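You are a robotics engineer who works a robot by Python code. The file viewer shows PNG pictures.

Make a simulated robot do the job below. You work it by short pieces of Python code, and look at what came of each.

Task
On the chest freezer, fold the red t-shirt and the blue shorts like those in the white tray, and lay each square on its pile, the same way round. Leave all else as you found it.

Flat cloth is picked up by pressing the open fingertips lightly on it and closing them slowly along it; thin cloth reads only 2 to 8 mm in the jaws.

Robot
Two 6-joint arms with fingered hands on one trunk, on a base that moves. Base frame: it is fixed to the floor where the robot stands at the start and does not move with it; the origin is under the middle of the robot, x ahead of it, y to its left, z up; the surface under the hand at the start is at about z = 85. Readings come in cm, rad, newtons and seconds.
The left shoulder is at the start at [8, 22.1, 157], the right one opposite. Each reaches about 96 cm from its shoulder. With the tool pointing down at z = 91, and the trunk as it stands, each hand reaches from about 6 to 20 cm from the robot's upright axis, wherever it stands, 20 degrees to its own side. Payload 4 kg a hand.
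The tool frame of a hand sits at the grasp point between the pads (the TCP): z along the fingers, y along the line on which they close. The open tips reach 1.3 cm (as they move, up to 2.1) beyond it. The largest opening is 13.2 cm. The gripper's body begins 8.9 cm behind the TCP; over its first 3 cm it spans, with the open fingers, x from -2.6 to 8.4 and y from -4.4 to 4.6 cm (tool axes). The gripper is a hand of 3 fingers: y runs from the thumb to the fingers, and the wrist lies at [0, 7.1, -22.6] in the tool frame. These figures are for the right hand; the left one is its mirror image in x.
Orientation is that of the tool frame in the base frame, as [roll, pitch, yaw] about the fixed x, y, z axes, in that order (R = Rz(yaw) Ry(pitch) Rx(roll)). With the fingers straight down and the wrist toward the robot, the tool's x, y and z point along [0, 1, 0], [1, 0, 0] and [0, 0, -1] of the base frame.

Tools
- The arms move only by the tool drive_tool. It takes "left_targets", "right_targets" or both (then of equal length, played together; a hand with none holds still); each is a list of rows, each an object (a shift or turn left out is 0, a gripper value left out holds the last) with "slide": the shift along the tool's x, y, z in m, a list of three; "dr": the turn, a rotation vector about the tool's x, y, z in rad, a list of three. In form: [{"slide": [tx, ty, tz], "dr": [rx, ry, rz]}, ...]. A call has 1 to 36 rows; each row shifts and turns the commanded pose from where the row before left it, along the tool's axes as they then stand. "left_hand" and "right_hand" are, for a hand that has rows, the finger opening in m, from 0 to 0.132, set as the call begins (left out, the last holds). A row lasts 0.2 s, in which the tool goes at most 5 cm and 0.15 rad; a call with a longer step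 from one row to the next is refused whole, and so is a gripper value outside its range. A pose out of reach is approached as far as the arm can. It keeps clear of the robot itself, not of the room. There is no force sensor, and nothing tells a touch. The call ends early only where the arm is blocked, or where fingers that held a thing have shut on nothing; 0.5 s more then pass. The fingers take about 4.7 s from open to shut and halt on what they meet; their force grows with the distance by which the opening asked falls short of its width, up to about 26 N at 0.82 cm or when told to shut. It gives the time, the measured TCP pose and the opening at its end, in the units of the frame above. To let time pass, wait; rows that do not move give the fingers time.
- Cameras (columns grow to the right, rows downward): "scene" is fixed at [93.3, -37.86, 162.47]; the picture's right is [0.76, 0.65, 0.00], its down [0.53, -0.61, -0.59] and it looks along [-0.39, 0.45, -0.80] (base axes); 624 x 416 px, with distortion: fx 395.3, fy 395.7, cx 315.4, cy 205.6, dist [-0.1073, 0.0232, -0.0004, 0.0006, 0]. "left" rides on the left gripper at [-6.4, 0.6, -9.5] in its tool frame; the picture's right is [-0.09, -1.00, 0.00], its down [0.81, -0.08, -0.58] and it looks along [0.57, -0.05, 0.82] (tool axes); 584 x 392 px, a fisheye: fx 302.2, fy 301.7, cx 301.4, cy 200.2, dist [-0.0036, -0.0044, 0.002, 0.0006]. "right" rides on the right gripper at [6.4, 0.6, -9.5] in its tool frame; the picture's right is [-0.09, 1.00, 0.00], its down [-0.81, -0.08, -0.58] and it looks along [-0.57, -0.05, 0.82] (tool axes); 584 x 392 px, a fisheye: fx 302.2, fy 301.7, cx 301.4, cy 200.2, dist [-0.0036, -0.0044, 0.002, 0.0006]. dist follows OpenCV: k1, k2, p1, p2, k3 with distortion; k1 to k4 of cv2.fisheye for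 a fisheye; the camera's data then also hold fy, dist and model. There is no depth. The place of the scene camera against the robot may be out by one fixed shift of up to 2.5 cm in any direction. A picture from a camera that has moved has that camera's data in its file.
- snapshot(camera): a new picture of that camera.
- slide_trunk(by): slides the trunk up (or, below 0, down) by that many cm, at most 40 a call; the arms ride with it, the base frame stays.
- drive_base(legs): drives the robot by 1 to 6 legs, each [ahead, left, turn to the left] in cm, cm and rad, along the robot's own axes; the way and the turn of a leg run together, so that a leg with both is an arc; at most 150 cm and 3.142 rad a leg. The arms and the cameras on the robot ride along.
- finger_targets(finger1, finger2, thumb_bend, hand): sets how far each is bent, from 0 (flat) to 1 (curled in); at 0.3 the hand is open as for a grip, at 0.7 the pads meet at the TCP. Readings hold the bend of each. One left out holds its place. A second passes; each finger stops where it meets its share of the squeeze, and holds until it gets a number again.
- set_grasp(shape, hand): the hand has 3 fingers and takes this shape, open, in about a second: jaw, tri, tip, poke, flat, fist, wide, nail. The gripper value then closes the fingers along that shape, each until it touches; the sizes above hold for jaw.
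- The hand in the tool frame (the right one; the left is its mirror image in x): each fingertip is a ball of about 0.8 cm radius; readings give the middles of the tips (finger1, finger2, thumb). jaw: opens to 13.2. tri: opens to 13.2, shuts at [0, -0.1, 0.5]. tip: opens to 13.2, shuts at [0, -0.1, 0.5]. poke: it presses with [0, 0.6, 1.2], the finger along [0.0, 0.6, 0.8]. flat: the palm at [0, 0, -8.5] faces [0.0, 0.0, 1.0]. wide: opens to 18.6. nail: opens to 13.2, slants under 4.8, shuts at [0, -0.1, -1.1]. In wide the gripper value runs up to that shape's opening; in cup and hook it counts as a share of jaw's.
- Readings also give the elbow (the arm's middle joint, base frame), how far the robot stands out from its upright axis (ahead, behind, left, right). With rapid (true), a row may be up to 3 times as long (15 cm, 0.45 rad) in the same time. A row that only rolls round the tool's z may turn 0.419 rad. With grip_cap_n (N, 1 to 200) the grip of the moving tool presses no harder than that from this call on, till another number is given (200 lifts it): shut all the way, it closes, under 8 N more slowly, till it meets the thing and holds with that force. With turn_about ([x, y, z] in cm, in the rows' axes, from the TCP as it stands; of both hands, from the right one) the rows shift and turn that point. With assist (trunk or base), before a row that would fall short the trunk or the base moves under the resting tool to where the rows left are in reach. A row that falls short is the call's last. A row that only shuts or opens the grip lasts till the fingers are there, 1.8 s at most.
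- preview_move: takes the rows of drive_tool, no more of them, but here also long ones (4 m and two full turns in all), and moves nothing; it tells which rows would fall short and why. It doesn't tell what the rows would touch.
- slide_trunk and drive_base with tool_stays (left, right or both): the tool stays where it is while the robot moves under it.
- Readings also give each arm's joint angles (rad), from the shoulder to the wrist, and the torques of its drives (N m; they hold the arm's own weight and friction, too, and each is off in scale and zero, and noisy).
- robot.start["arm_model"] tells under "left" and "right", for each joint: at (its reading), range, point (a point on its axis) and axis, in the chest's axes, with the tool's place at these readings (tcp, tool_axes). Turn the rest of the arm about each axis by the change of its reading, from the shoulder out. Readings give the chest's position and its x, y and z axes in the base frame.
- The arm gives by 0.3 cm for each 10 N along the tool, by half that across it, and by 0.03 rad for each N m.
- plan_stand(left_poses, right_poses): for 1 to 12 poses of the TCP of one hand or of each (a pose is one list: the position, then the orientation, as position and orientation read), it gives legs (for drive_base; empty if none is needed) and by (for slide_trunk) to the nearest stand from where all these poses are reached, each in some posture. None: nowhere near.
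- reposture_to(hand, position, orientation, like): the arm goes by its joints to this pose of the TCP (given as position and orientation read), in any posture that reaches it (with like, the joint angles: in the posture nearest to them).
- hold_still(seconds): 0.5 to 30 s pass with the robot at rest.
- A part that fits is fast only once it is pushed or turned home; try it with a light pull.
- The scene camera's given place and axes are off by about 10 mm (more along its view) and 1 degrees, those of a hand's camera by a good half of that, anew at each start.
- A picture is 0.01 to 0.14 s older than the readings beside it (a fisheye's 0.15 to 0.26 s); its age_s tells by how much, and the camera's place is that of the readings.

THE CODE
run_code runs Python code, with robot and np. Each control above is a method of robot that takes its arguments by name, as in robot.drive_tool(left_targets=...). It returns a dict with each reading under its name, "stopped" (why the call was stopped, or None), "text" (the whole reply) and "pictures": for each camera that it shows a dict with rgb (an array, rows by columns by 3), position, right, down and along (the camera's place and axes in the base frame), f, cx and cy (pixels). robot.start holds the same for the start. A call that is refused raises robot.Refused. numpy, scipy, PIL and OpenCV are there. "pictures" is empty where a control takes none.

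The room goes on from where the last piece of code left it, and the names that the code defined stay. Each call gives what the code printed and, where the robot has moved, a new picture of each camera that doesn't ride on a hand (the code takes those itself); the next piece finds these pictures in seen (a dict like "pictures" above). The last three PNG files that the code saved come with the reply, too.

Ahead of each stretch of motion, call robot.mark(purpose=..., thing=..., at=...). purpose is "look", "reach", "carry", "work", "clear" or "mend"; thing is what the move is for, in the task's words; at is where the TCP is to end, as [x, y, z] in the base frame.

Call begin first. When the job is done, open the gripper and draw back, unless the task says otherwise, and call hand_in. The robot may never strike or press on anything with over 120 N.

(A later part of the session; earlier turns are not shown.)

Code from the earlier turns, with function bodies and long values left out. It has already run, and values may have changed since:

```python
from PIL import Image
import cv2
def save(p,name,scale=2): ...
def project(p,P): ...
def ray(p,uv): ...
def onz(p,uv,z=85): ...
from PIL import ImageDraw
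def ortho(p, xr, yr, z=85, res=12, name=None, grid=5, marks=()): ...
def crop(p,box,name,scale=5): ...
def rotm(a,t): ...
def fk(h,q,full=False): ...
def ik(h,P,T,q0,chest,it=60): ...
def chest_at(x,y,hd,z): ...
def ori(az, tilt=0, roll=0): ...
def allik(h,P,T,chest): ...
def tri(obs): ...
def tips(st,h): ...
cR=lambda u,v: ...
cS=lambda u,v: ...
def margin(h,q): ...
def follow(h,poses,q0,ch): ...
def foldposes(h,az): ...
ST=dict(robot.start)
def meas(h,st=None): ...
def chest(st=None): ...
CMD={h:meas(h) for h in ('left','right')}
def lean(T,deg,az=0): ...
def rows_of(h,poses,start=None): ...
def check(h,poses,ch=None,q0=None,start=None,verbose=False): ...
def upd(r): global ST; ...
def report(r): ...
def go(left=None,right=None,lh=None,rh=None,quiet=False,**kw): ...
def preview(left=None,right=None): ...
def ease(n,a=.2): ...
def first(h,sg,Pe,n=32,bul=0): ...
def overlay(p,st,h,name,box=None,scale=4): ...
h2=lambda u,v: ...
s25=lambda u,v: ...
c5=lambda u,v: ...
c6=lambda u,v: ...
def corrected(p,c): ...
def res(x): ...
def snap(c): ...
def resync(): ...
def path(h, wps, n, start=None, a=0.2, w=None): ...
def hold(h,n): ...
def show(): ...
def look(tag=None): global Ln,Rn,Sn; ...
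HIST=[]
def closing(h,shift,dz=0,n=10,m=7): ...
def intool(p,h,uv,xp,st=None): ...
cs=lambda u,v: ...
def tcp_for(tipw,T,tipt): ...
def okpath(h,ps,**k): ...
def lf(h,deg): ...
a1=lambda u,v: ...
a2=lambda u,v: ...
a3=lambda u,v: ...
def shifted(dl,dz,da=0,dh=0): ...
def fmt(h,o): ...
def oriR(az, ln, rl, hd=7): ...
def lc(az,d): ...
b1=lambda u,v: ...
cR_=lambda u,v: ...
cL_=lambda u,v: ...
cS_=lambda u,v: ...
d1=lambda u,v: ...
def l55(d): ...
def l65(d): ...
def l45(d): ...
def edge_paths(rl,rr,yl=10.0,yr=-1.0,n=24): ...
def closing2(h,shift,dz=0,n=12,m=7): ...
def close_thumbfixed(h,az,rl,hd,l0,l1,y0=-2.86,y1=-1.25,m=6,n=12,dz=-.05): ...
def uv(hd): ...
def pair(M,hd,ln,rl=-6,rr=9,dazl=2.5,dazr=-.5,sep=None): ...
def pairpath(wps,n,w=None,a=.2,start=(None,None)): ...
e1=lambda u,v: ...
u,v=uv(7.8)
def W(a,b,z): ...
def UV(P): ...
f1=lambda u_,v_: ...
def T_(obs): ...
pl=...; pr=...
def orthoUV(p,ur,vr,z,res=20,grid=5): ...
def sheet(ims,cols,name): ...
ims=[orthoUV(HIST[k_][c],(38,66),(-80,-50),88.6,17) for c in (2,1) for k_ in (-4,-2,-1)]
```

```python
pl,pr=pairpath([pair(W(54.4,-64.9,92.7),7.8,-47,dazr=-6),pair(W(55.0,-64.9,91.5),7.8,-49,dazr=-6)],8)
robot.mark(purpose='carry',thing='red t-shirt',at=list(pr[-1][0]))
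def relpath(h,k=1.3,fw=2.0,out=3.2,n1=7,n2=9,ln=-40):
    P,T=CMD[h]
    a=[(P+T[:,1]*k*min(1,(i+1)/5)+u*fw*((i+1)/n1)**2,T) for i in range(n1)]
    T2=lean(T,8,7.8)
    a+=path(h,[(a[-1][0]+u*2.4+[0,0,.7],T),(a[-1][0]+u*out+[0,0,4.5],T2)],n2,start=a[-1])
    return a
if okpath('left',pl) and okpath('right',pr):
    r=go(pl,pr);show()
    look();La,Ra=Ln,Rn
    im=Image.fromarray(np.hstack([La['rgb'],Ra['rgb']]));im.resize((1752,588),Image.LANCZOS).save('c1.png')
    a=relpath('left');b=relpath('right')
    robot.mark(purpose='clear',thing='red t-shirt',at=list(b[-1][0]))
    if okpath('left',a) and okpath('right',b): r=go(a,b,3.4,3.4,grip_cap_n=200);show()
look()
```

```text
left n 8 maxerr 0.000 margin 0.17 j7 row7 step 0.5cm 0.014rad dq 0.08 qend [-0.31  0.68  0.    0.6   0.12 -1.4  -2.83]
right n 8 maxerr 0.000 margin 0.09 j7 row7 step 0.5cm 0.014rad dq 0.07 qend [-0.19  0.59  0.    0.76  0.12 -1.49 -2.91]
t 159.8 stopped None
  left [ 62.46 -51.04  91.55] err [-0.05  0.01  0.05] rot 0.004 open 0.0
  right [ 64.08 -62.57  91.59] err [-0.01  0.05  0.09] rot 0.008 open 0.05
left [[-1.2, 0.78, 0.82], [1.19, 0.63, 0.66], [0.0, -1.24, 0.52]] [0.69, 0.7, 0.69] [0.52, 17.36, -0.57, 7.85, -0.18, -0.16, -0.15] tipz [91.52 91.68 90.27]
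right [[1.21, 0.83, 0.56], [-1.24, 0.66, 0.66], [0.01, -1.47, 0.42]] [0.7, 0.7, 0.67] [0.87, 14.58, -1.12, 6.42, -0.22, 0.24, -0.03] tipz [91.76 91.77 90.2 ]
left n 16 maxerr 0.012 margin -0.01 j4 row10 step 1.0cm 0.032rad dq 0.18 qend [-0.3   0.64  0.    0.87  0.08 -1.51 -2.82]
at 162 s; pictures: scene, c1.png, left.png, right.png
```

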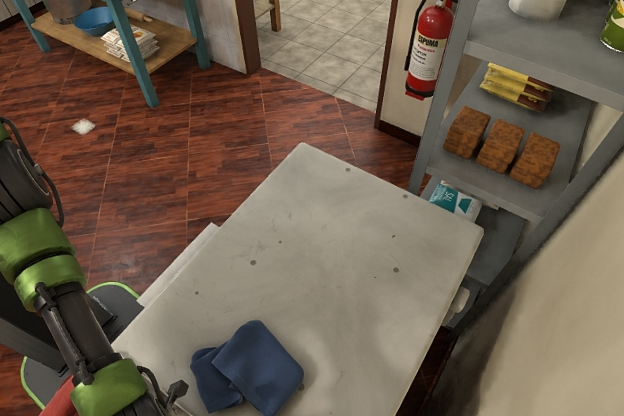

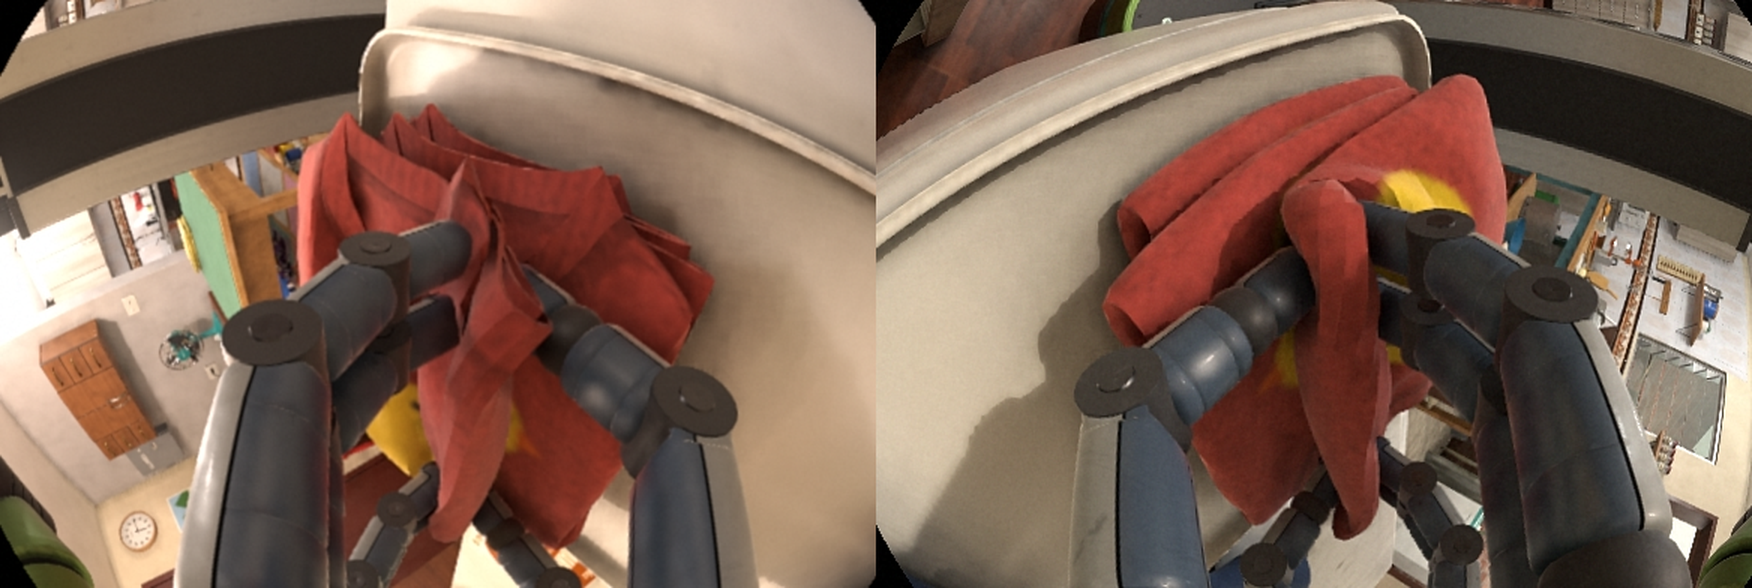

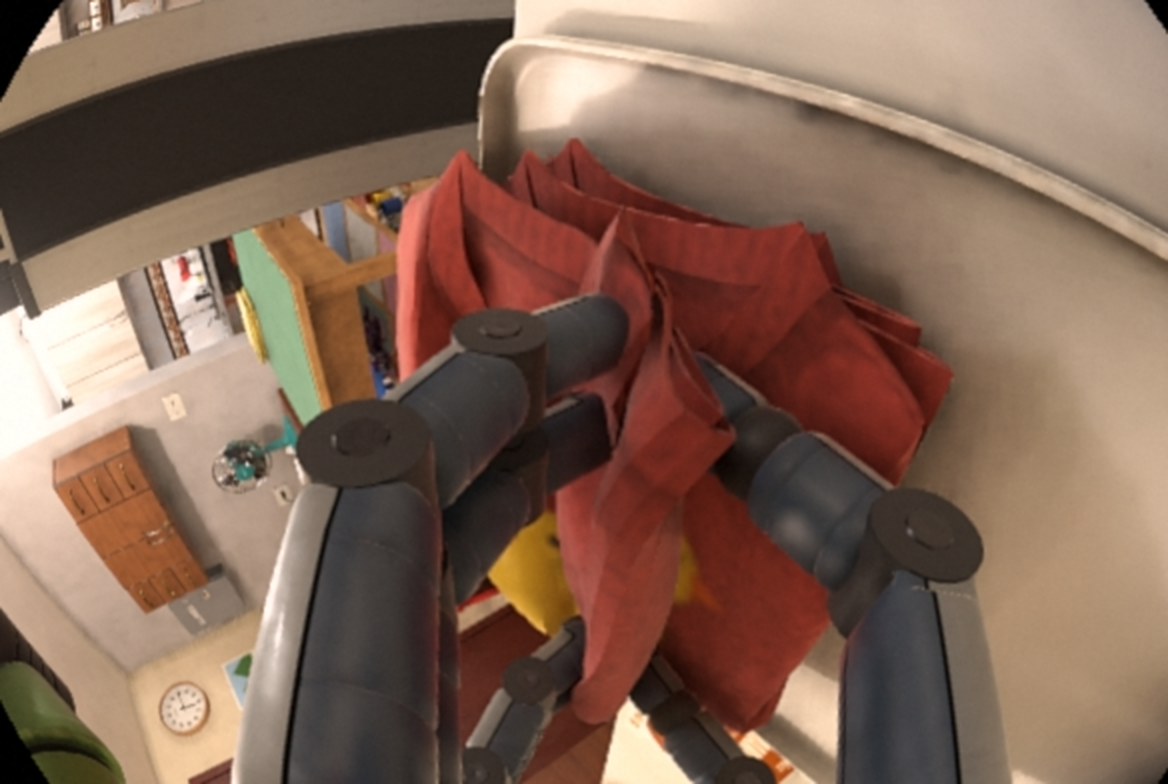

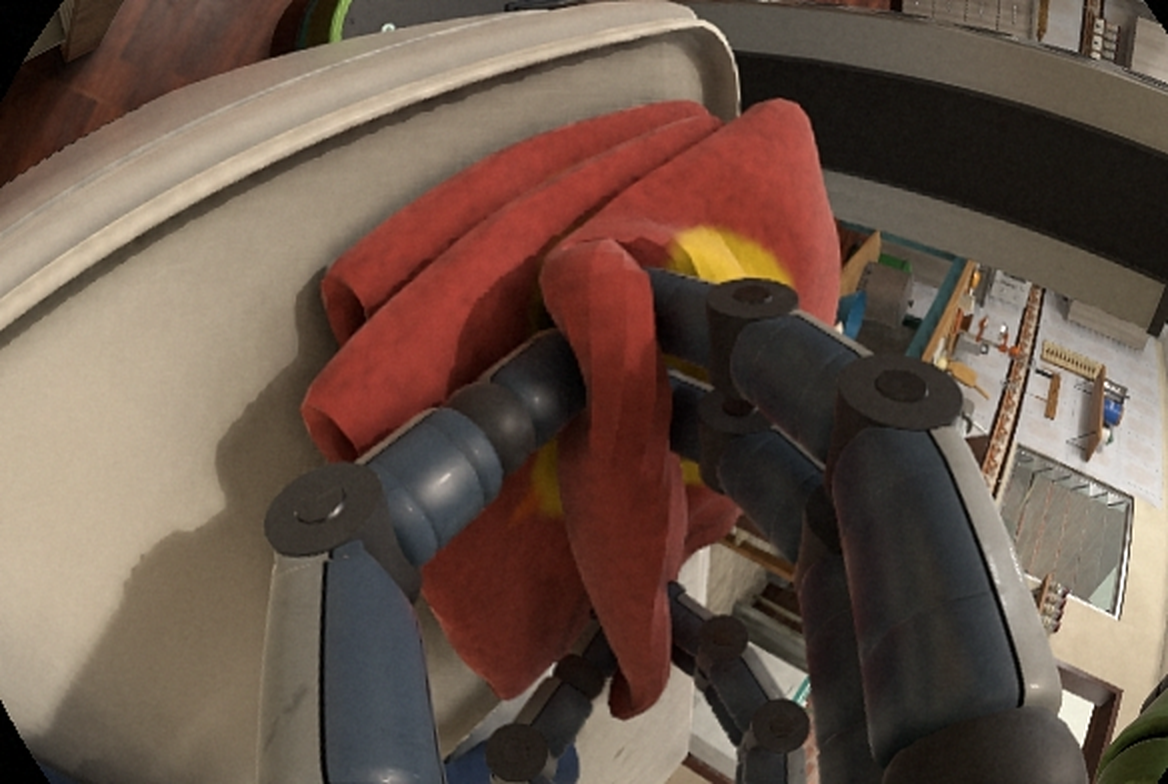

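```python
show()
print(ST.keys())
look()
```

```text
left [[-1.2, 0.78, 0.82], [1.19, 0.63, 0.66], [0.0, -1.24, 0.52]] [0.69, 0.7, 0.69] [0.52, 17.36, -0.57, 7.85, -0.18, -0.16, -0.15] tipz [91.52 91.68 90.27]
right [[1.21, 0.83, 0.56], [-1.24, 0.66, 0.66], [0.01, -1.47, 0.42]] [0.7, 0.7, 0.67] [0.87, 14.58, -1.12, 6.42, -0.22, 0.24, -0.03] tipz [91.76 91.77 90.2 ]
dict_keys(['stopped', 'text', 'clock', 'left_position', 'left_orientation', 'left_opening', 'left_shape', 'left_bend', 'left_fingertips', 'left_joint angles', 'left_joint torques', 'left_elbow', 'right_position', 'right_orientation', 'right_opening', 'right_shape', 'right_bend', 'right_fingertips', 'right_joint angles', 'right_joint torques', 'right_elbow', 'trunk travel left (down, up)', 'robot x, y, heading', 'stands out', 'chest position', 'chest axes', 'pictures', 'arm_model', "left joints allow a turn about the tool's z of", "right joints allow a turn about the tool's z of", 'stopped in row 5 (left hand)', 'stopped in leg 1'])
at 165 s; pictures: left.png, right.png
```

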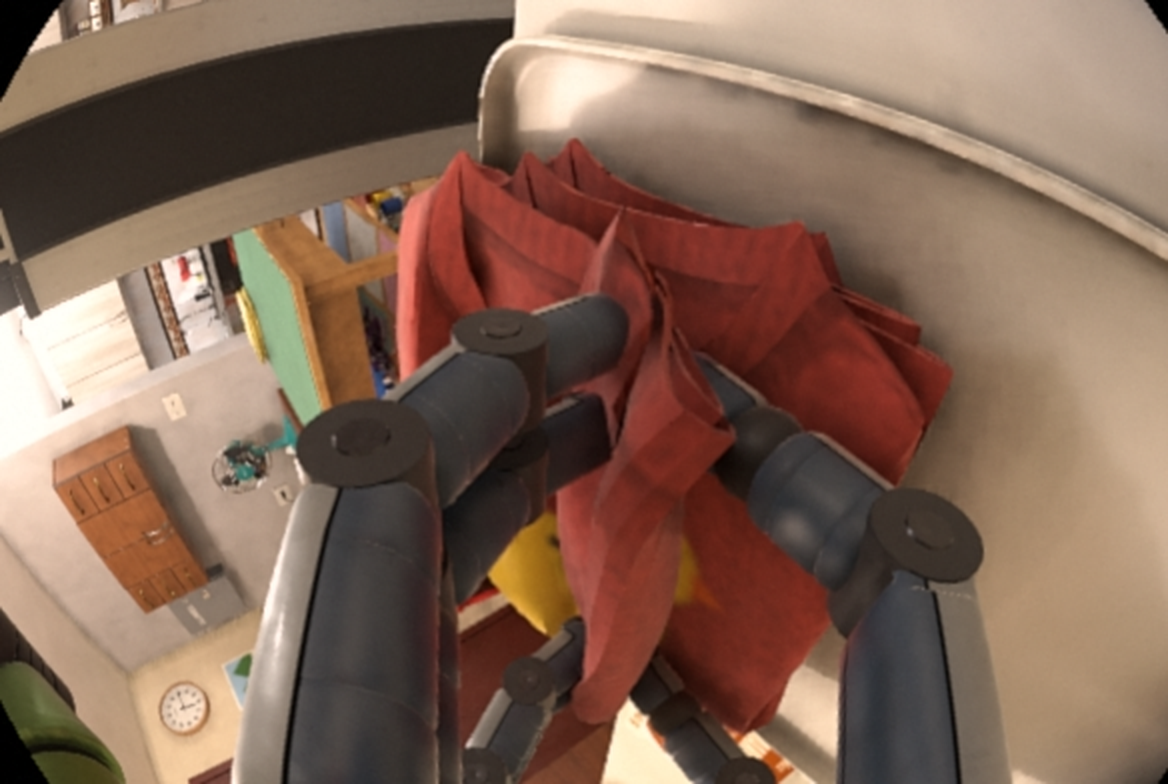

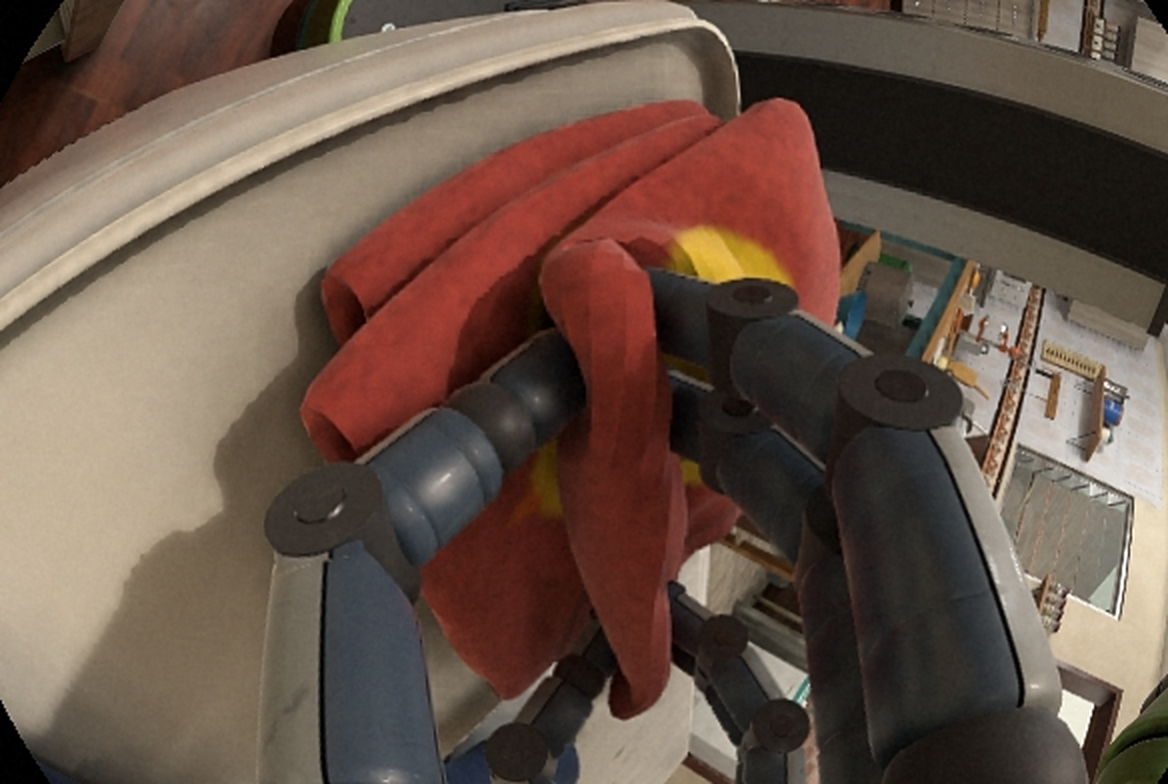

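```python
print(CMD['left'][0],CMD['right'][0],UV(CMD['left'][0]),UV(CMD['right'][0]))
print(ST['chest position'],ST['trunk travel left (down, up)'],ST['robot x, y, heading'])
print(ST['left_joint angles'],ST['right_joint angles'])
def relpath2(h,k=1.3,fw=2.0,out=3.0,n1=7,n2=9,dl1=3,dl2=10,dl3=25,up=5):
    P,T=CMD[h]
    a=[]
    for i in range(n1):
        s=((i+1)/n1)**2
        a.append((P+T[:,1]*k*min(1,(i+1)/5)+u*fw*s,lean(T,dl1*s,7.8)))
    a+=path(h,[(a[-1][0]+u*2.4+[0,0,.7],lean(T,dl2,7.8)),(a[-1][0]+u*out+[0,0,up],lean(T,dl3,7.8))],n2,start=a[-1])
    return a
for kw in (dict(),dict(dl1=0,dl2=5,dl3=20)):
    for h in ('left','right'):
        okpath(h,relpath2(h,**kw))
for dz in (-3,-6):
    for h in ('left','right'):
        okpath(h,relpath(h),ch=shifted(0,dz))
```

```text
[ 62.51 -51.05  91.5 ] [ 64.09 -62.62  91.5 ] [ 55.   -59.06  91.5 ] [ 55.   -70.74  91.5 ]
[12.79, -60.13, 151.97] [-77.2, 6.8] [12.58, -60.06, 0.13]
[-0.311, 0.649, 0.0, 0.656, 0.122, -1.431, -2.824] [-0.187, 0.569, 0.0, 0.798, 0.122, -1.504, -2.909]
left n 16 maxerr 0.000 margin 0.17 j7 row0 step 1.1cm 0.054rad dq 0.11 qend [-0.34  0.41  0.    1.32 -0.02 -1.44 -2.79]
right n 16 maxerr 0.000 margin 0.09 j7 row8 step 1.1cm 0.054rad dq 0.10 qend [-0.21  0.36  0.    1.4   0.03 -1.47 -2.89]
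left n 16 maxerr 0.000 margin 0.16 j7 row8 step 1.1cm 0.054rad dq 0.15 qend [-0.33  0.47  0.    1.22  0.01 -1.48 -2.8 ]
right n 16 maxerr 0.000 margin 0.08 j7 row8 step 1.1cm 0.054rad dq 0.12 qend [-0.2   0.42  0.    1.3   0.05 -1.52 -2.9 ]
left n 16 maxerr 0.000 margin 0.16 j7 row10 step 1.0cm 0.032rad dq 0.10 qend [-0.3   0.63  0.    0.99  0.08 -1.61 -2.82]
right n 16 maxerr 0.000 margin 0.09 j7 row10 step 1.0cm 0.032rad dq 0.09 qend [-0.18  0.57  0.    1.08  0.09 -1.66 -2.9 ]
left n 16 maxerr 0.000 margin 0.17 j7 row10 step 1.0cm 0.032rad dq 0.08 qend [-0.3   0.63  0.    1.08  0.08 -1.7  -2.81]
right n 16 maxerr 0.000 margin 0.10 j7 row10 step 1.0cm 0.032rad dq 0.07 qend [-0.18  0.57  0.    1.16  0.09 -1.74 -2.89]
at 165 s; pictures: none, as the robot has not moved
```

```python
a=relpath2('left',dl1=0,dl2=5,dl3=20);b=relpath2('right',dl1=0,dl2=5,dl3=20)
robot.mark(purpose='clear',thing='red t-shirt',at=list(map(float,b[-1][0])))
r=go(a,b,3.4,3.4,grip_cap_n=200)
look()
```

```text
t 169.1 stopped None
  left [ 66.56 -50.35  97.49] err [-0.05  0.09  0.01] rot 0.007 open 3.38
  right [ 68.17 -61.99  97.56] err [-0.04  0.09  0.08] rot 0.004 open 3.48
at 169 s; pictures: scene, left.png, right.png
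```

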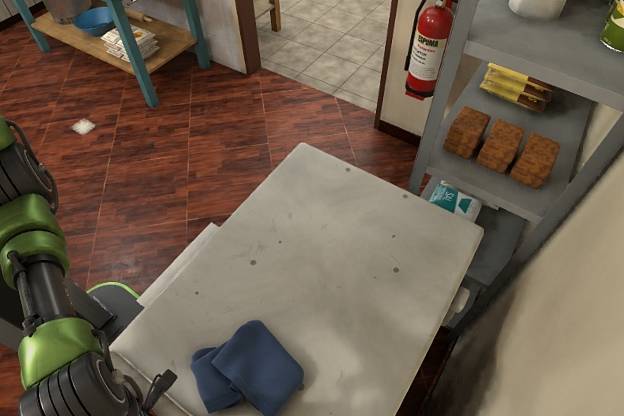

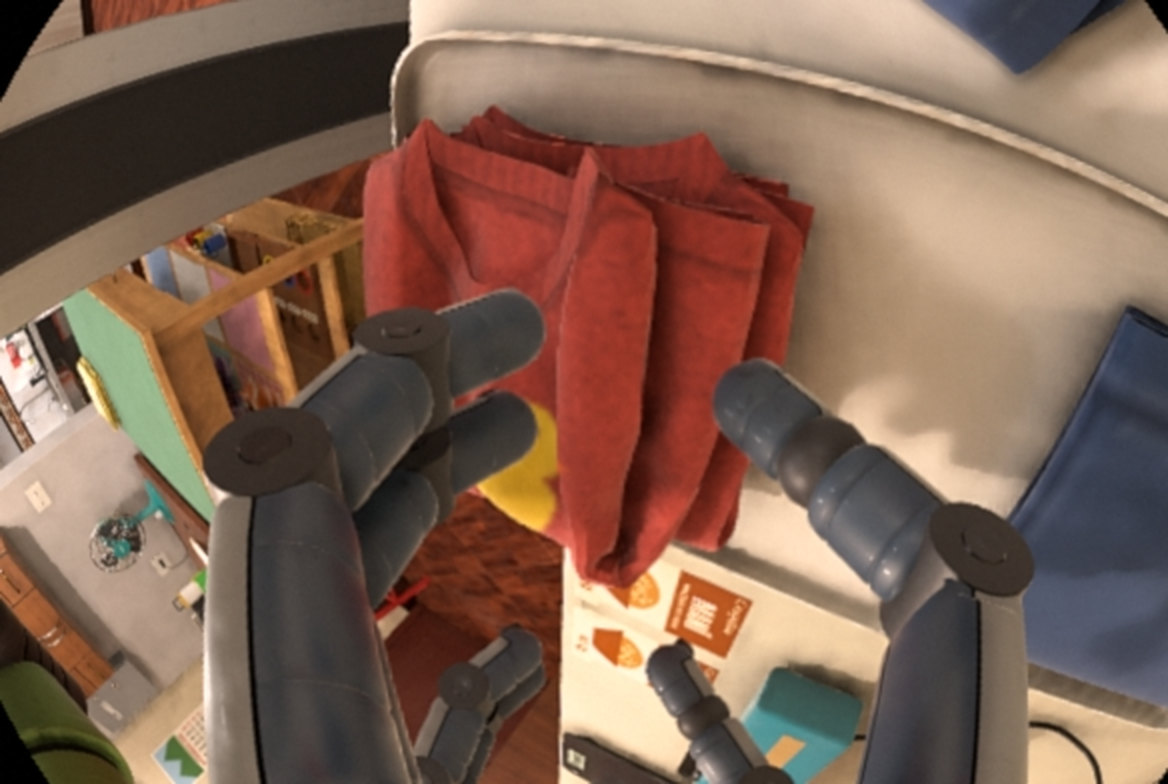

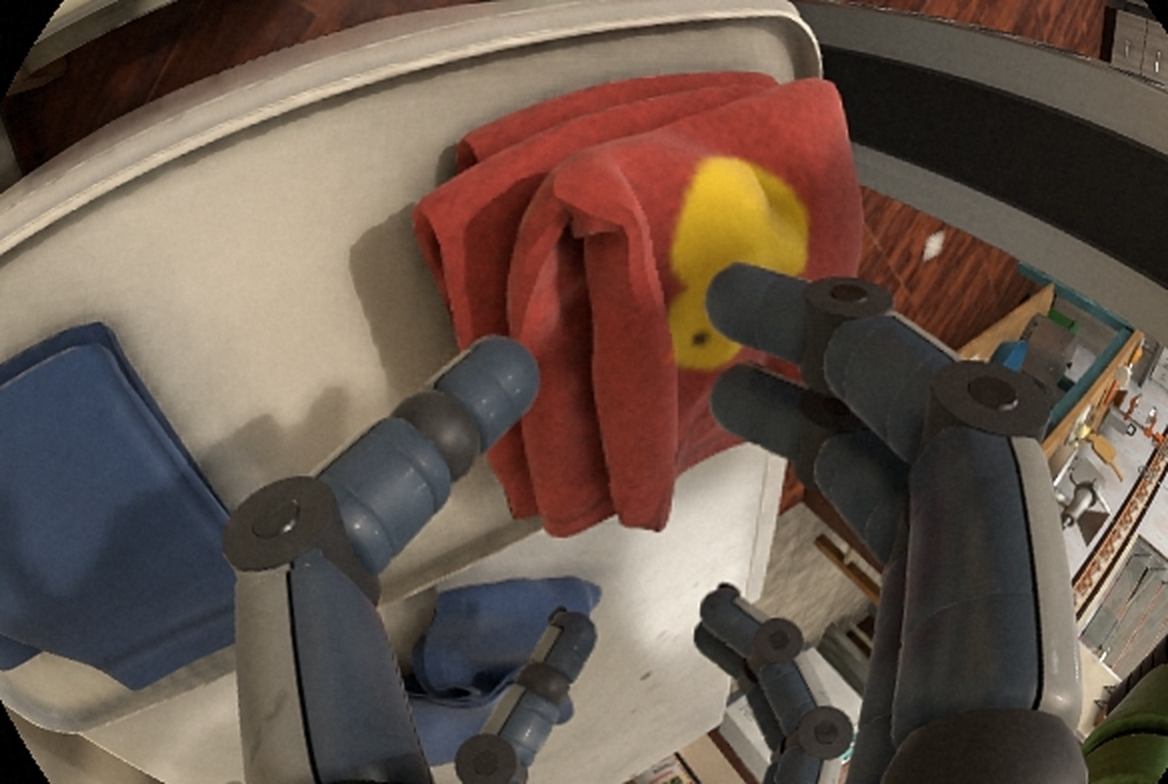

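```python
crop(Ln,(170,40,420,310),'a.png',4)
crop(Rn,(190,25,450,280),'b.png',4)
```

```text
at 169 s; pictures: a.png, b.png
```

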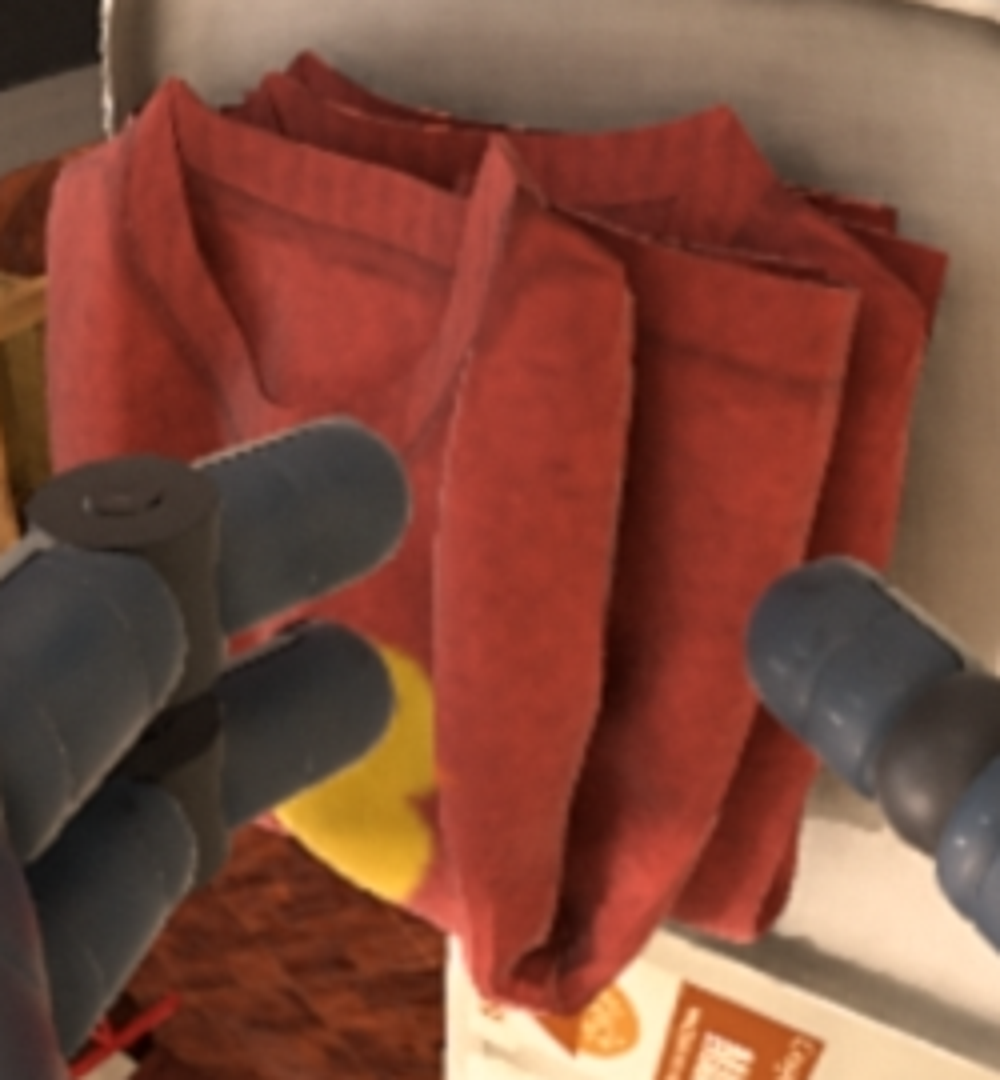

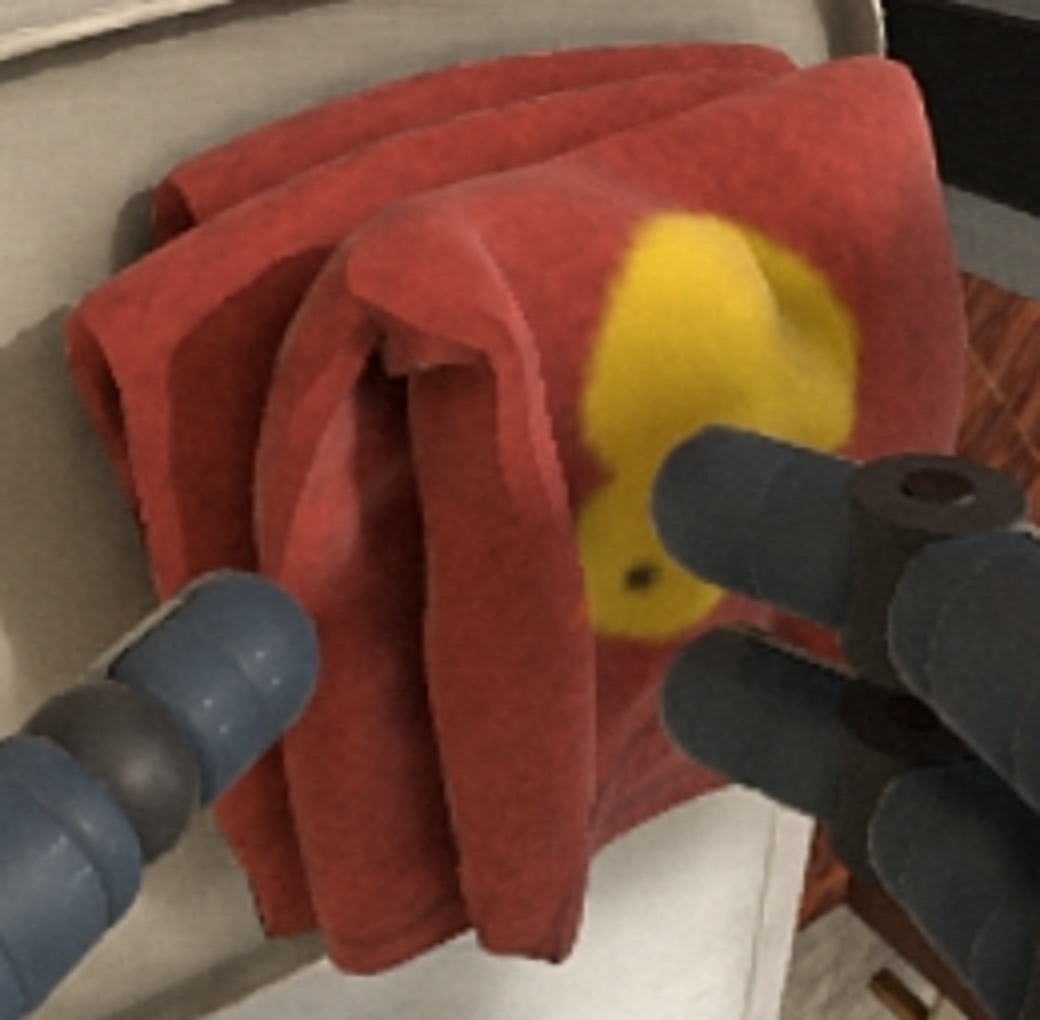

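```python
cl=lambda x,y:np.array([170+(x+.5)/4-.5,40+(y+.5)/4-.5]); cr=lambda x,y:np.array([190+(x+.5)/4-.5,25+(y+.5)/4-.5])
for n,a_,b_ in [('collar far tip',(497,140),(560,962)),('upper far corner',(625,270),(480,945)),('lower far corner',(858,290),(335,965)),('pile far corner',(945,255),(265,935)),('fold end inner',(515,970),(385,325)),('fold end top',(490,1000),(440,215)),('pile fold far corner',(765,935),(70,325))]:
    X,e=tri([(Ln,cl(*a_)),(Rn,cr(*b_))]);print(n,UV(X),e)
for z in (89.5,90.5):
    print(z,'near corner L',UV(onz(Ln,cl(60,175),z)[0]),'near collar',UV(onz(Ln,cl(175,80),z)[0]),'near fold corner R',UV(onz(Rn,cr(895,62),z)[0]))
sheet([orthoUV(Ln,(38,66),(-80,-50),89.5,20),orthoUV(Rn,(38,66),(-80,-50),89.5,20)],2,'a.png')
```

```text
collar far tip [ 54.79 -55.91  91.79] [1.5, 0.9]
upper far corner [ 56.62 -57.49  91.4 ] [0.5, 0.3]
lower far corner [ 59.51 -57.37  90.02] [0.2, 0.1]
pile far corner [ 60.38 -57.08  88.15] [0.6, 0.4]
fold end inner [ 56.87 -71.87  92.27] [5.7, 8.7]
fold end top [ 56.18 -73.28  92.4 ] [2.9, 4.8]
pile fold far corner [ 60.7  -72.04  88.74] [1.2, 1.8]
89.5 near corner L [ 42.86 -58.76  89.5 ] near collar [ 46.45 -56.4   89.5 ] near fold corner R [ 44.29 -73.59  89.5 ]
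90.5 near corner L [ 44.08 -58.33  90.5 ] near collar [ 47.45 -56.11  90.5 ] near fold corner R [ 45.48 -73.87  90.5 ]
at 169 s; pictures: a.png
```

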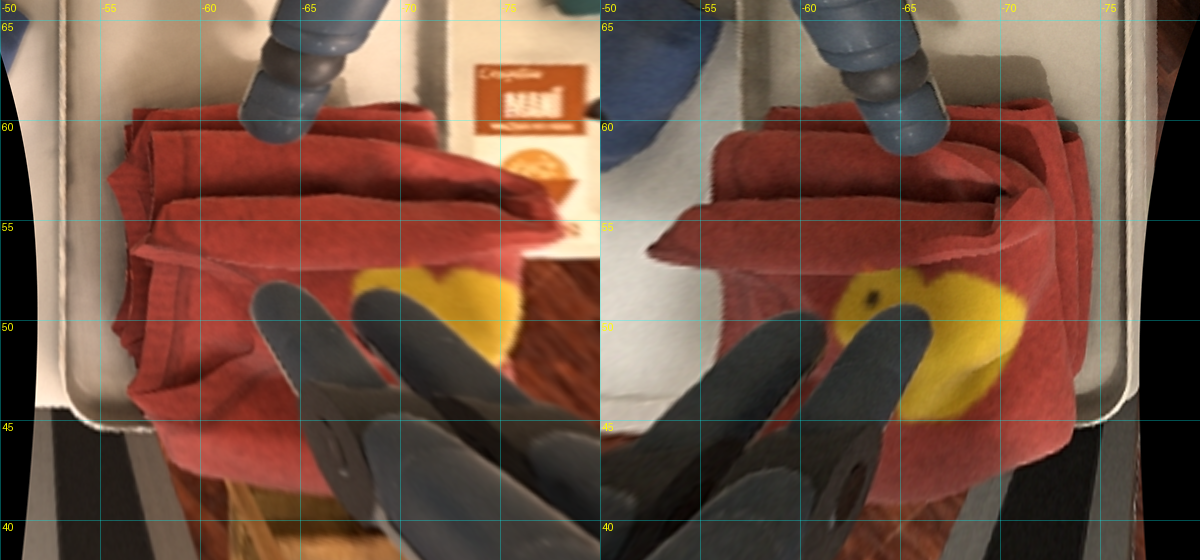

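```python
print(UV(Ln['position']),UV(Rn['position']))
for n,a_,b_ in [('duck notch',(412,800),(612,478)),('duck head top',(388,648),(628,638)),('duck bottom',(400,900),(672,214))]:
    X,e=tri([(Ln,cl(*a_)),(Rn,cr(*b_))]);print(n,UV(X),e)
from PIL import ImageEnhance
def cropg(p,box,scale=6,g=1.0,ch=None):
    a=p['rgb'].astype(float)
    if ch is not None:
        a=a[box[1]:box[3],box[0]:box[2],ch]; lo,hi=np.percentile(a,[1,99]); a=np.clip((a-lo)/(hi-lo),0,1)**g*255
        im=Image.fromarray(a.astype(np.uint8)).convert('RGB')
    else:
        im=Image.fromarray((255*(a[box[1]:box[3],box[0]:box[2]]/255)**g).astype(np.uint8))
    return im.resize((im.width*scale,im.height*scale),Image.BICUBIC)
cropg(Rn,(220,60,380,280),5,1,0).save('b.png')
cropg(Ln,(240,60,410,305),4,1,0).save('a.png')
```

```text
[ 62.69 -51.74 105.82] [ 63.68 -78.09 105.82]
duck notch [ 53.88 -68.36  92.38] [0.3, 0.4]
duck head top [ 53.42 -64.89  92.31] [0.8, 0.8]
duck bottom [ 52.88 -72.44  92.06] [4.7, 7.0]
at 169 s; pictures: b.png, a.png
```

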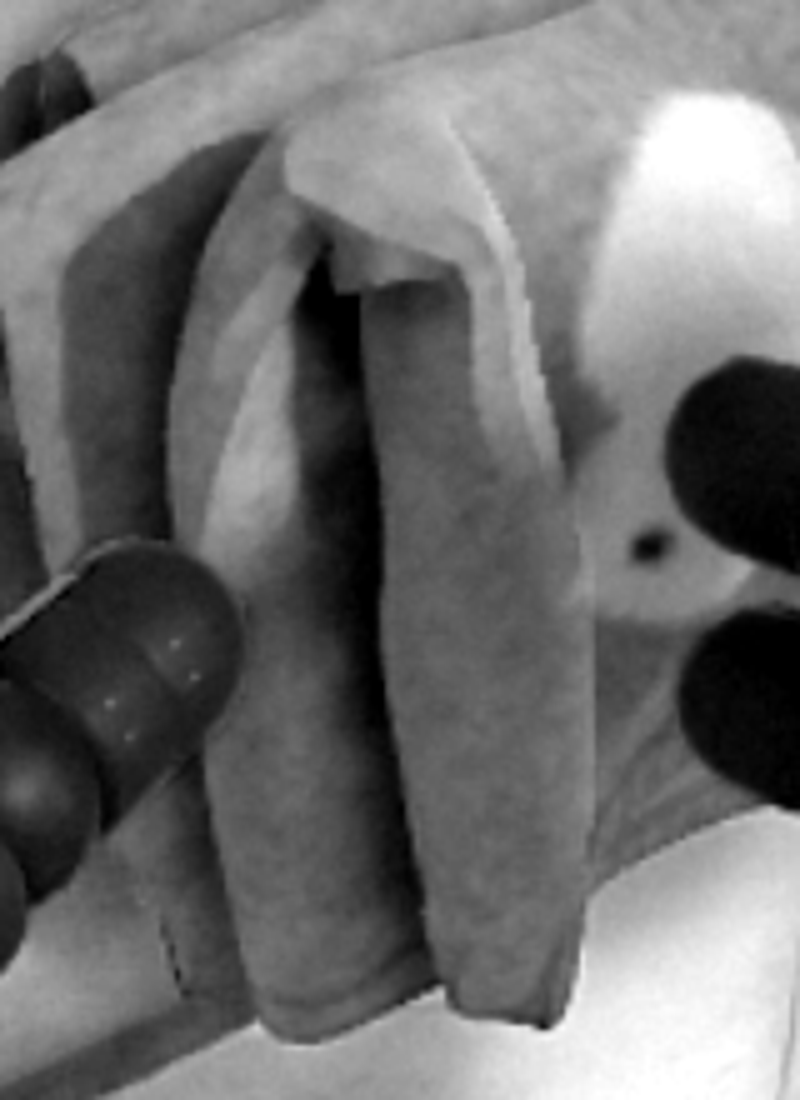

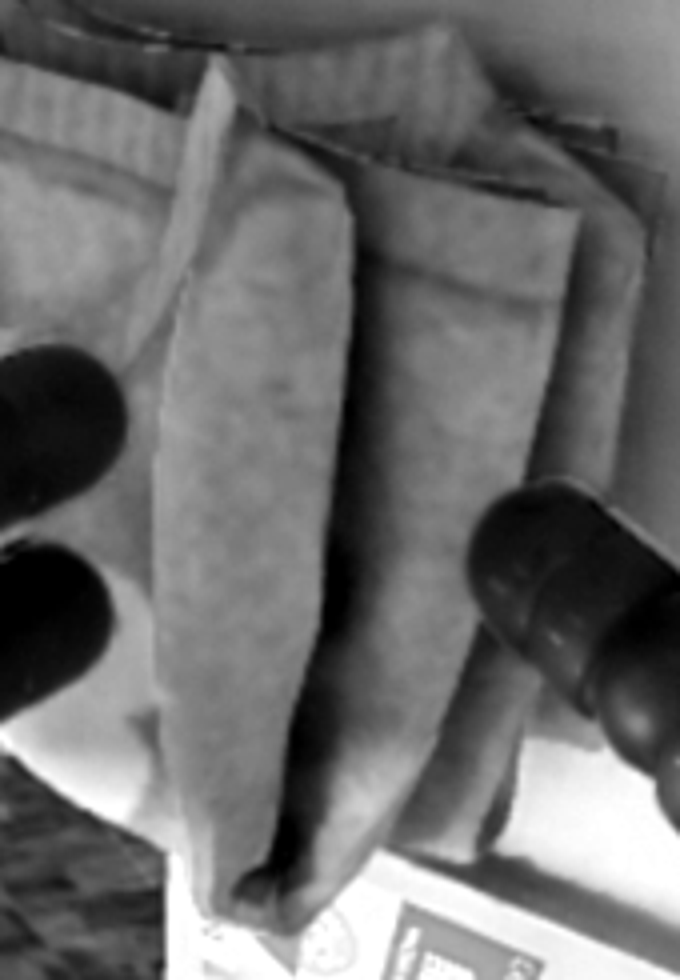

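```python
seen_=set()
for s,_,_,_ in HIST:
    for h in ('left','right'):
        k=round(s[h+'_opening'],0)
        if k not in seen_:
            seen_.add(k);print(h,s[h+'_opening'],s[h+'_fingertips'])
Lp=HIST[-2][1]
for n,a_,b_ in [('near collar',(461,153),(428,120)),('near corner',(410,197),(368,166)),('pile collar near',(574,140),(494,107)),('pile collar far',(802,223),(702,134)),('pile far corner',(950,368),(813,208)),('low pile far corner',(919,327),(788,184))]:
    X,e=tri([(Lp,h2(*a_)),(Ln,h2(*b_))]);print(n,UV(X),e)
Rp=HIST[-2][2]
for n,a_,b_ in [('near fold corner',(785,100),(826,81)),('pile far fold corner',(304,405),(416,208)),('low pile far fold corner',(325,275),(458,147))]:
    X,e=tri([(Rp,h2(*a_)),(Rn,h2(*b_))]);print(n,UV(X),e)
```

```text
left 4.08 [[-1.19, 2.8, 0.52], [1.17, 2.68, 0.57], [0.01, -2.85, 0.39]]
right 3.15 [[1.2, 2.45, 0.55], [-1.19, 2.37, 0.45], [0.07, -2.42, 0.41]]
left 0.0 [[-1.2, 0.69, 0.41], [1.22, 0.72, 0.41], [-0.07, -0.62, 0.26]]
right 2.44 [[1.21, 1.93, 0.51], [-1.17, 2.01, 0.41], [0.03, -2.08, 0.44]]
near collar [ 47.95 -55.92  90.99] [1.2, 0.9]
near corner [ 44.56 -58.02  91.  ] [1.0, 0.8]
pile collar near [ 47.95 -56.1   87.39] [0.8, 0.6]
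pile collar far [ 57.15 -55.02  90.33] [8.7, 4.8]
pile far corner [ 59.87 -57.2   87.65] [11.5, 7.2]
low pile far corner [ 59.22 -56.29  88.81] [11.8, 6.9]
near fold corner [ 45.18 -73.91  90.21] [2.1, 1.6]
pile far fold corner [ 60.4  -71.99  88.22] [6.5, 4.0]
low pile far fold corner [ 58.1  -72.84  85.64] [4.2, 2.7]
at 169 s; pictures: none, as the robot has not moved
```

```python
def spose(ut,zt,ln,op,vm=-65.0,du=0.3):
    (Pl,Tl),(Pr,Tr)=pair(W(ut,vm,zt),7.8,ln,dazr=-6)
    tt=[0,-(op/2+.8),.42]
    return (tcp_for(Pl,Tl,tt),Tl),(tcp_for(Pr+u*du,Tr,tt),Tr)
wps=[spose(56.0,95.2,-15,4.2),spose(56.7,92.0,-6,4.2),spose(57.0,90.5,3,4.2)]
a,b=pairpath(wps,14,w=[5,4,3])
ok=okpath('left',a)&okpath('right',b)
for ps in (a,b):
    print(np.round([UV(P+T@np.array([0,-2.9,.42]))[[0,2]] for P,T in ps],1).tolist())
    print(np.round([UV(P+T@np.array([0,2.9,.5]))[[0,2]] for P,T in ps],1).tolist())
if ok:
    robot.mark(purpose='work',thing='red t-shirt (smooth its edge on the pile)',at=list(map(float,b[-1][0])))
    r=go(a,b,4.2,4.2);show();look()
```

```text
left n 14 maxerr 0.000 margin 0.21 j7 row0 step 1.6cm 0.056rad dq 0.11 qend [-0.48 -0.    0.    1.63 -0.34 -0.95 -2.47]
right n 14 maxerr 0.000 margin 0.11 j7 row0 step 1.5cm 0.056rad dq 0.10 qend [-0.29 -0.06  0.    1.7  -0.19 -0.91 -2.63]
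[[61.1, 95.7], [60.1, 95.8], [58.6, 95.7], [57.2, 95.6], [56.3, 95.5], [56.0, 95.2], [56.1, 94.7], [56.3, 93.7], [56.6, 92.7], [56.7, 91.9], [56.9, 91.3], [56.9, 90.8], [57.0, 90.6], [57.0, 90.5]]
[[56.0, 98.4], [54.9, 98.3], [53.3, 98.1], [51.8, 97.7], [50.8, 97.2], [50.4, 96.7], [50.4, 95.9], [50.6, 94.7], [50.8, 93.4], [51.0, 92.4], [51.1, 91.4], [51.2, 90.7], [51.2, 90.3], [51.2, 90.1]]
[[61.2, 95.7], [60.2, 95.8], [58.8, 95.7], [57.5, 95.6], [56.6, 95.4], [56.3, 95.2], [56.4, 94.7], [56.6, 93.7], [56.9, 92.7], [57.0, 91.9], [57.2, 91.3], [57.2, 90.8], [57.3, 90.6], [57.3, 90.5]]
[[56.0, 98.4], [55.0, 98.3], [53.5, 98.1], [52.1, 97.7], [51.1, 97.2], [50.7, 96.7], [50.8, 95.9], [50.9, 94.8], [51.1, 93.5], [51.3, 92.4], [51.4, 91.5], [51.5, 90.8], [51.5, 90.4], [51.5, 90.2]]
t 172.4 stopped None
  left [ 61.47 -51.32  91.3 ] err [-0.16  0.05  0.52] rot 0.009 open 4.24
  right [ 63.35 -62.52  91.44] err [-0.12  0.03  0.63] rot 0.007 open 4.29
left [[-1.24, 3.03, 0.51], [1.25, 2.88, 0.5], [0.02, -3.0, 0.37]] [0.57, 0.57, 0.58] [-0.34, 6.22, -0.58, 6.43, 0.17, 0.46, 0.1] tipz [90.54 90.81 91.06]
right [[1.26, 2.93, 0.52], [-1.21, 2.9, 0.53], [-0.01, -2.99, 0.36]] [0.57, 0.57, 0.57] [-0.54, 2.54, -1.54, 4.19, -0.1, 0.6, 0.09] tipz [90.63 91.02 91.18]
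at 174 s; pictures: scene, left.png, right.png
```

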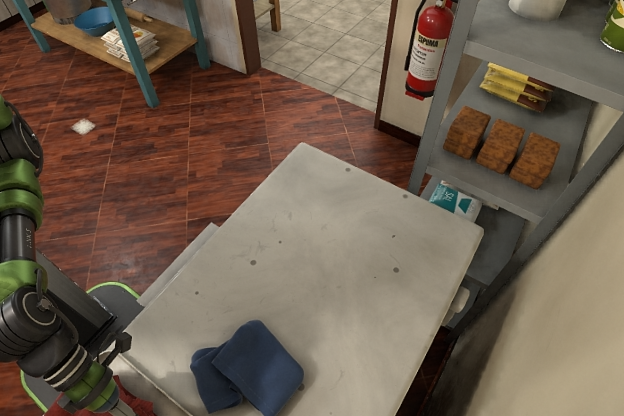

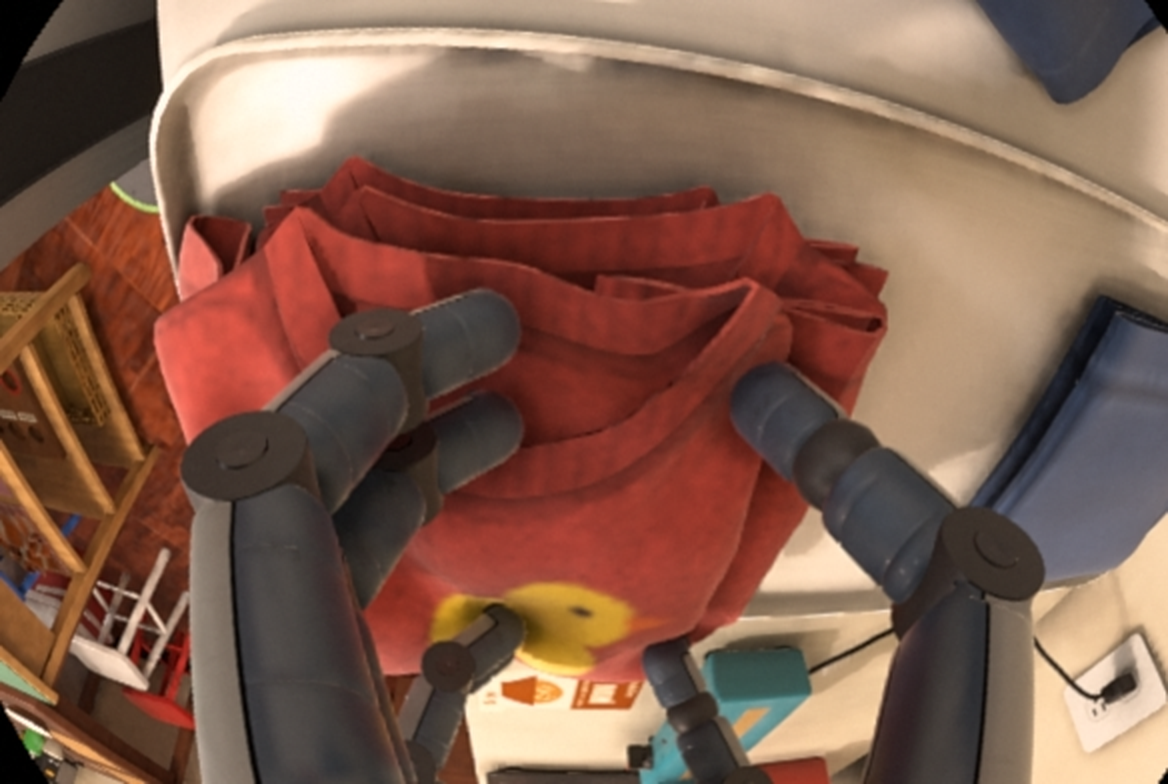

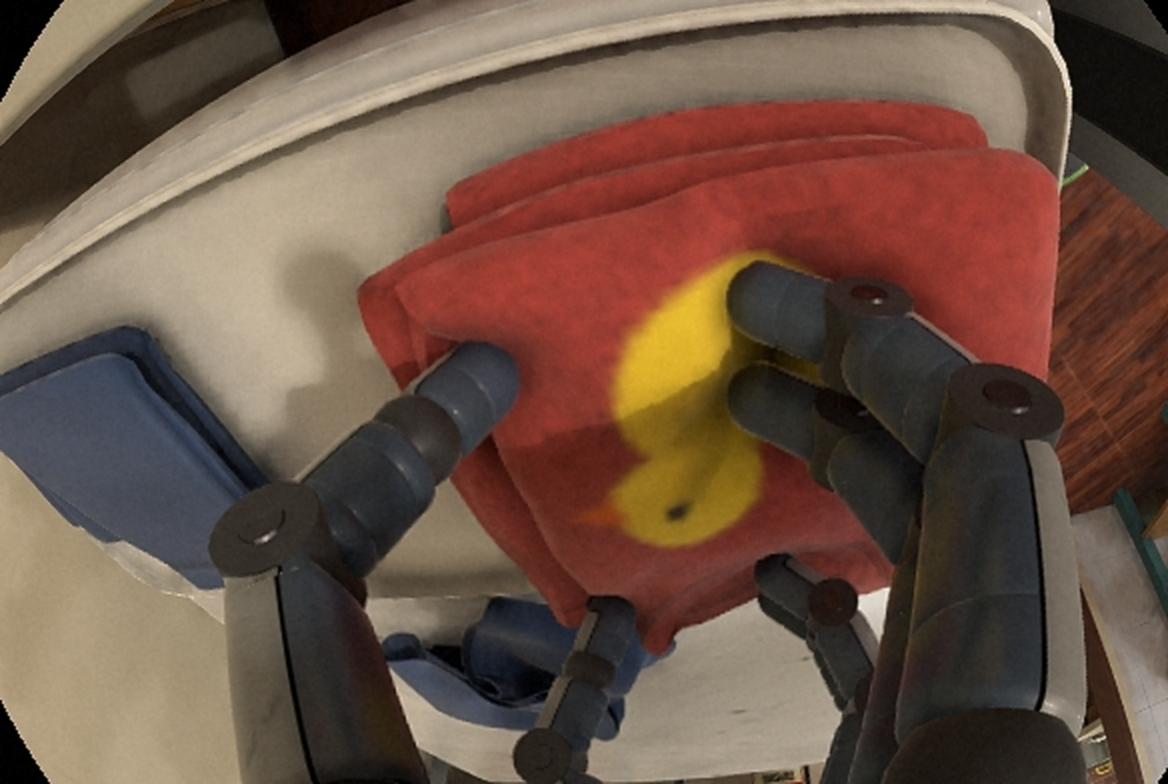

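```python
sheet([orthoUV(Ln,(38,66),(-80,-50),90.7,20),orthoUV(Rn,(38,66),(-80,-50),90.7,20)],2,'a.png')
print([UV(t) for t in tips(ST,'left')],[UV(t) for t in tips(ST,'right')])
```

```text
[array([ 50.89, -58.14,  90.54]), array([ 51.13, -60.61,  90.81]), array([ 56.95, -59.11,  91.06])] [array([ 51.27, -71.38,  90.63]), array([ 51.54, -68.96,  91.02]), array([ 57.27, -70.79,  91.18])]
at 174 s; pictures: a.png
```

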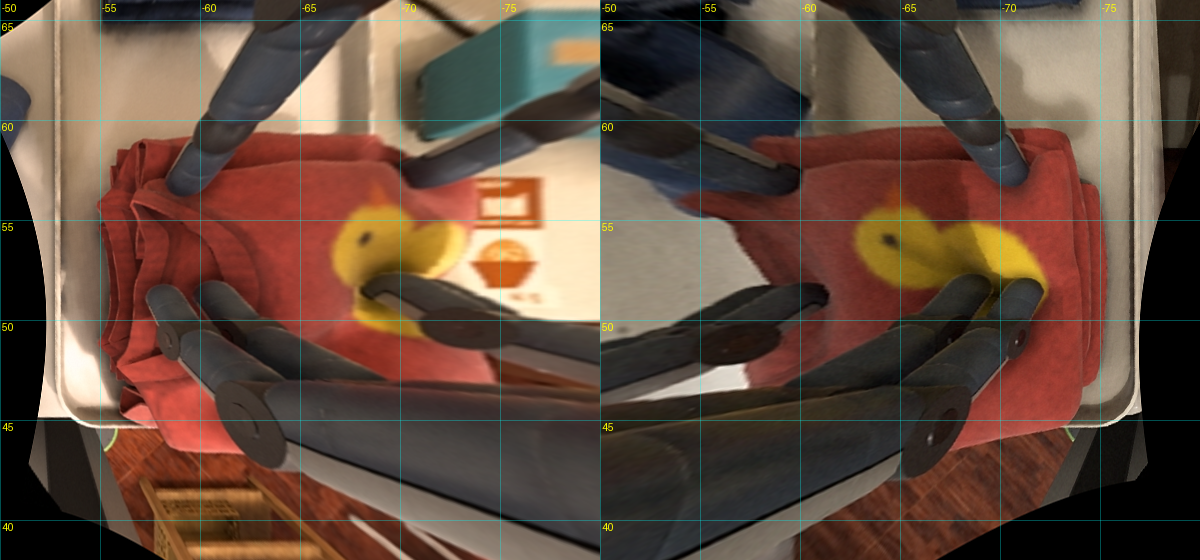

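```python
def spread(h,dop,n1=6):
    P,T=CMD[h];f=P+T@np.array([0,2.9,.5]);out=[]
    for i in range(n1):
        s=min(1,(i+1)/3);Ti=lean(T,3*min(1,(i+1)/2),7.8)
        out.append((tcp_for(f+[0,0,.12],Ti,[0,2.9+dop/2*s,.5]),Ti))
    out+=path(h,[(out[-1][0]+[0,0,2.5],out[-1][1]),(out[-1][0]+[0,0,10],lean(T,-6,7.8))],8,start=out[-1],w=[1,2])
    return out
a=spread('left',1.4);b=spread('right',.7)
if okpath('left',a)&okpath('right',b):
    robot.mark(purpose='work',thing='red t-shirt (smooth its edge on the pile)',at=list(map(float,b[5][0])))
    r=go(a,b,5.6,4.9);look()
    sheet([orthoUV(Ln,(38,66),(-80,-50),90.7,20),orthoUV(Rn,(38,66),(-80,-50),90.7,20)],2,'a.png')
```

```text
left n 14 maxerr 0.000 margin 0.38 j7 row13 step 1.8cm 0.037rad dq 0.09 qend [-0.44  0.11  0.    1.82 -0.22 -1.33 -2.62]
right n 14 maxerr 0.000 margin 0.29 j7 row13 step 1.8cm 0.037rad dq 0.09 qend [-0.27  0.05  0.    1.9  -0.11 -1.32 -2.71]
t 177.1 stopped None
  left [ 62.2  -51.23 101.22] err [-0.07  0.01  0.1 ] rot 0.003 open 5.51
  right [ 63.75 -62.52 101.22] err [-0.04  0.02  0.11] rot 0.005 open 4.99
at 177 s; pictures: scene, left.png, right.png, a.png
```

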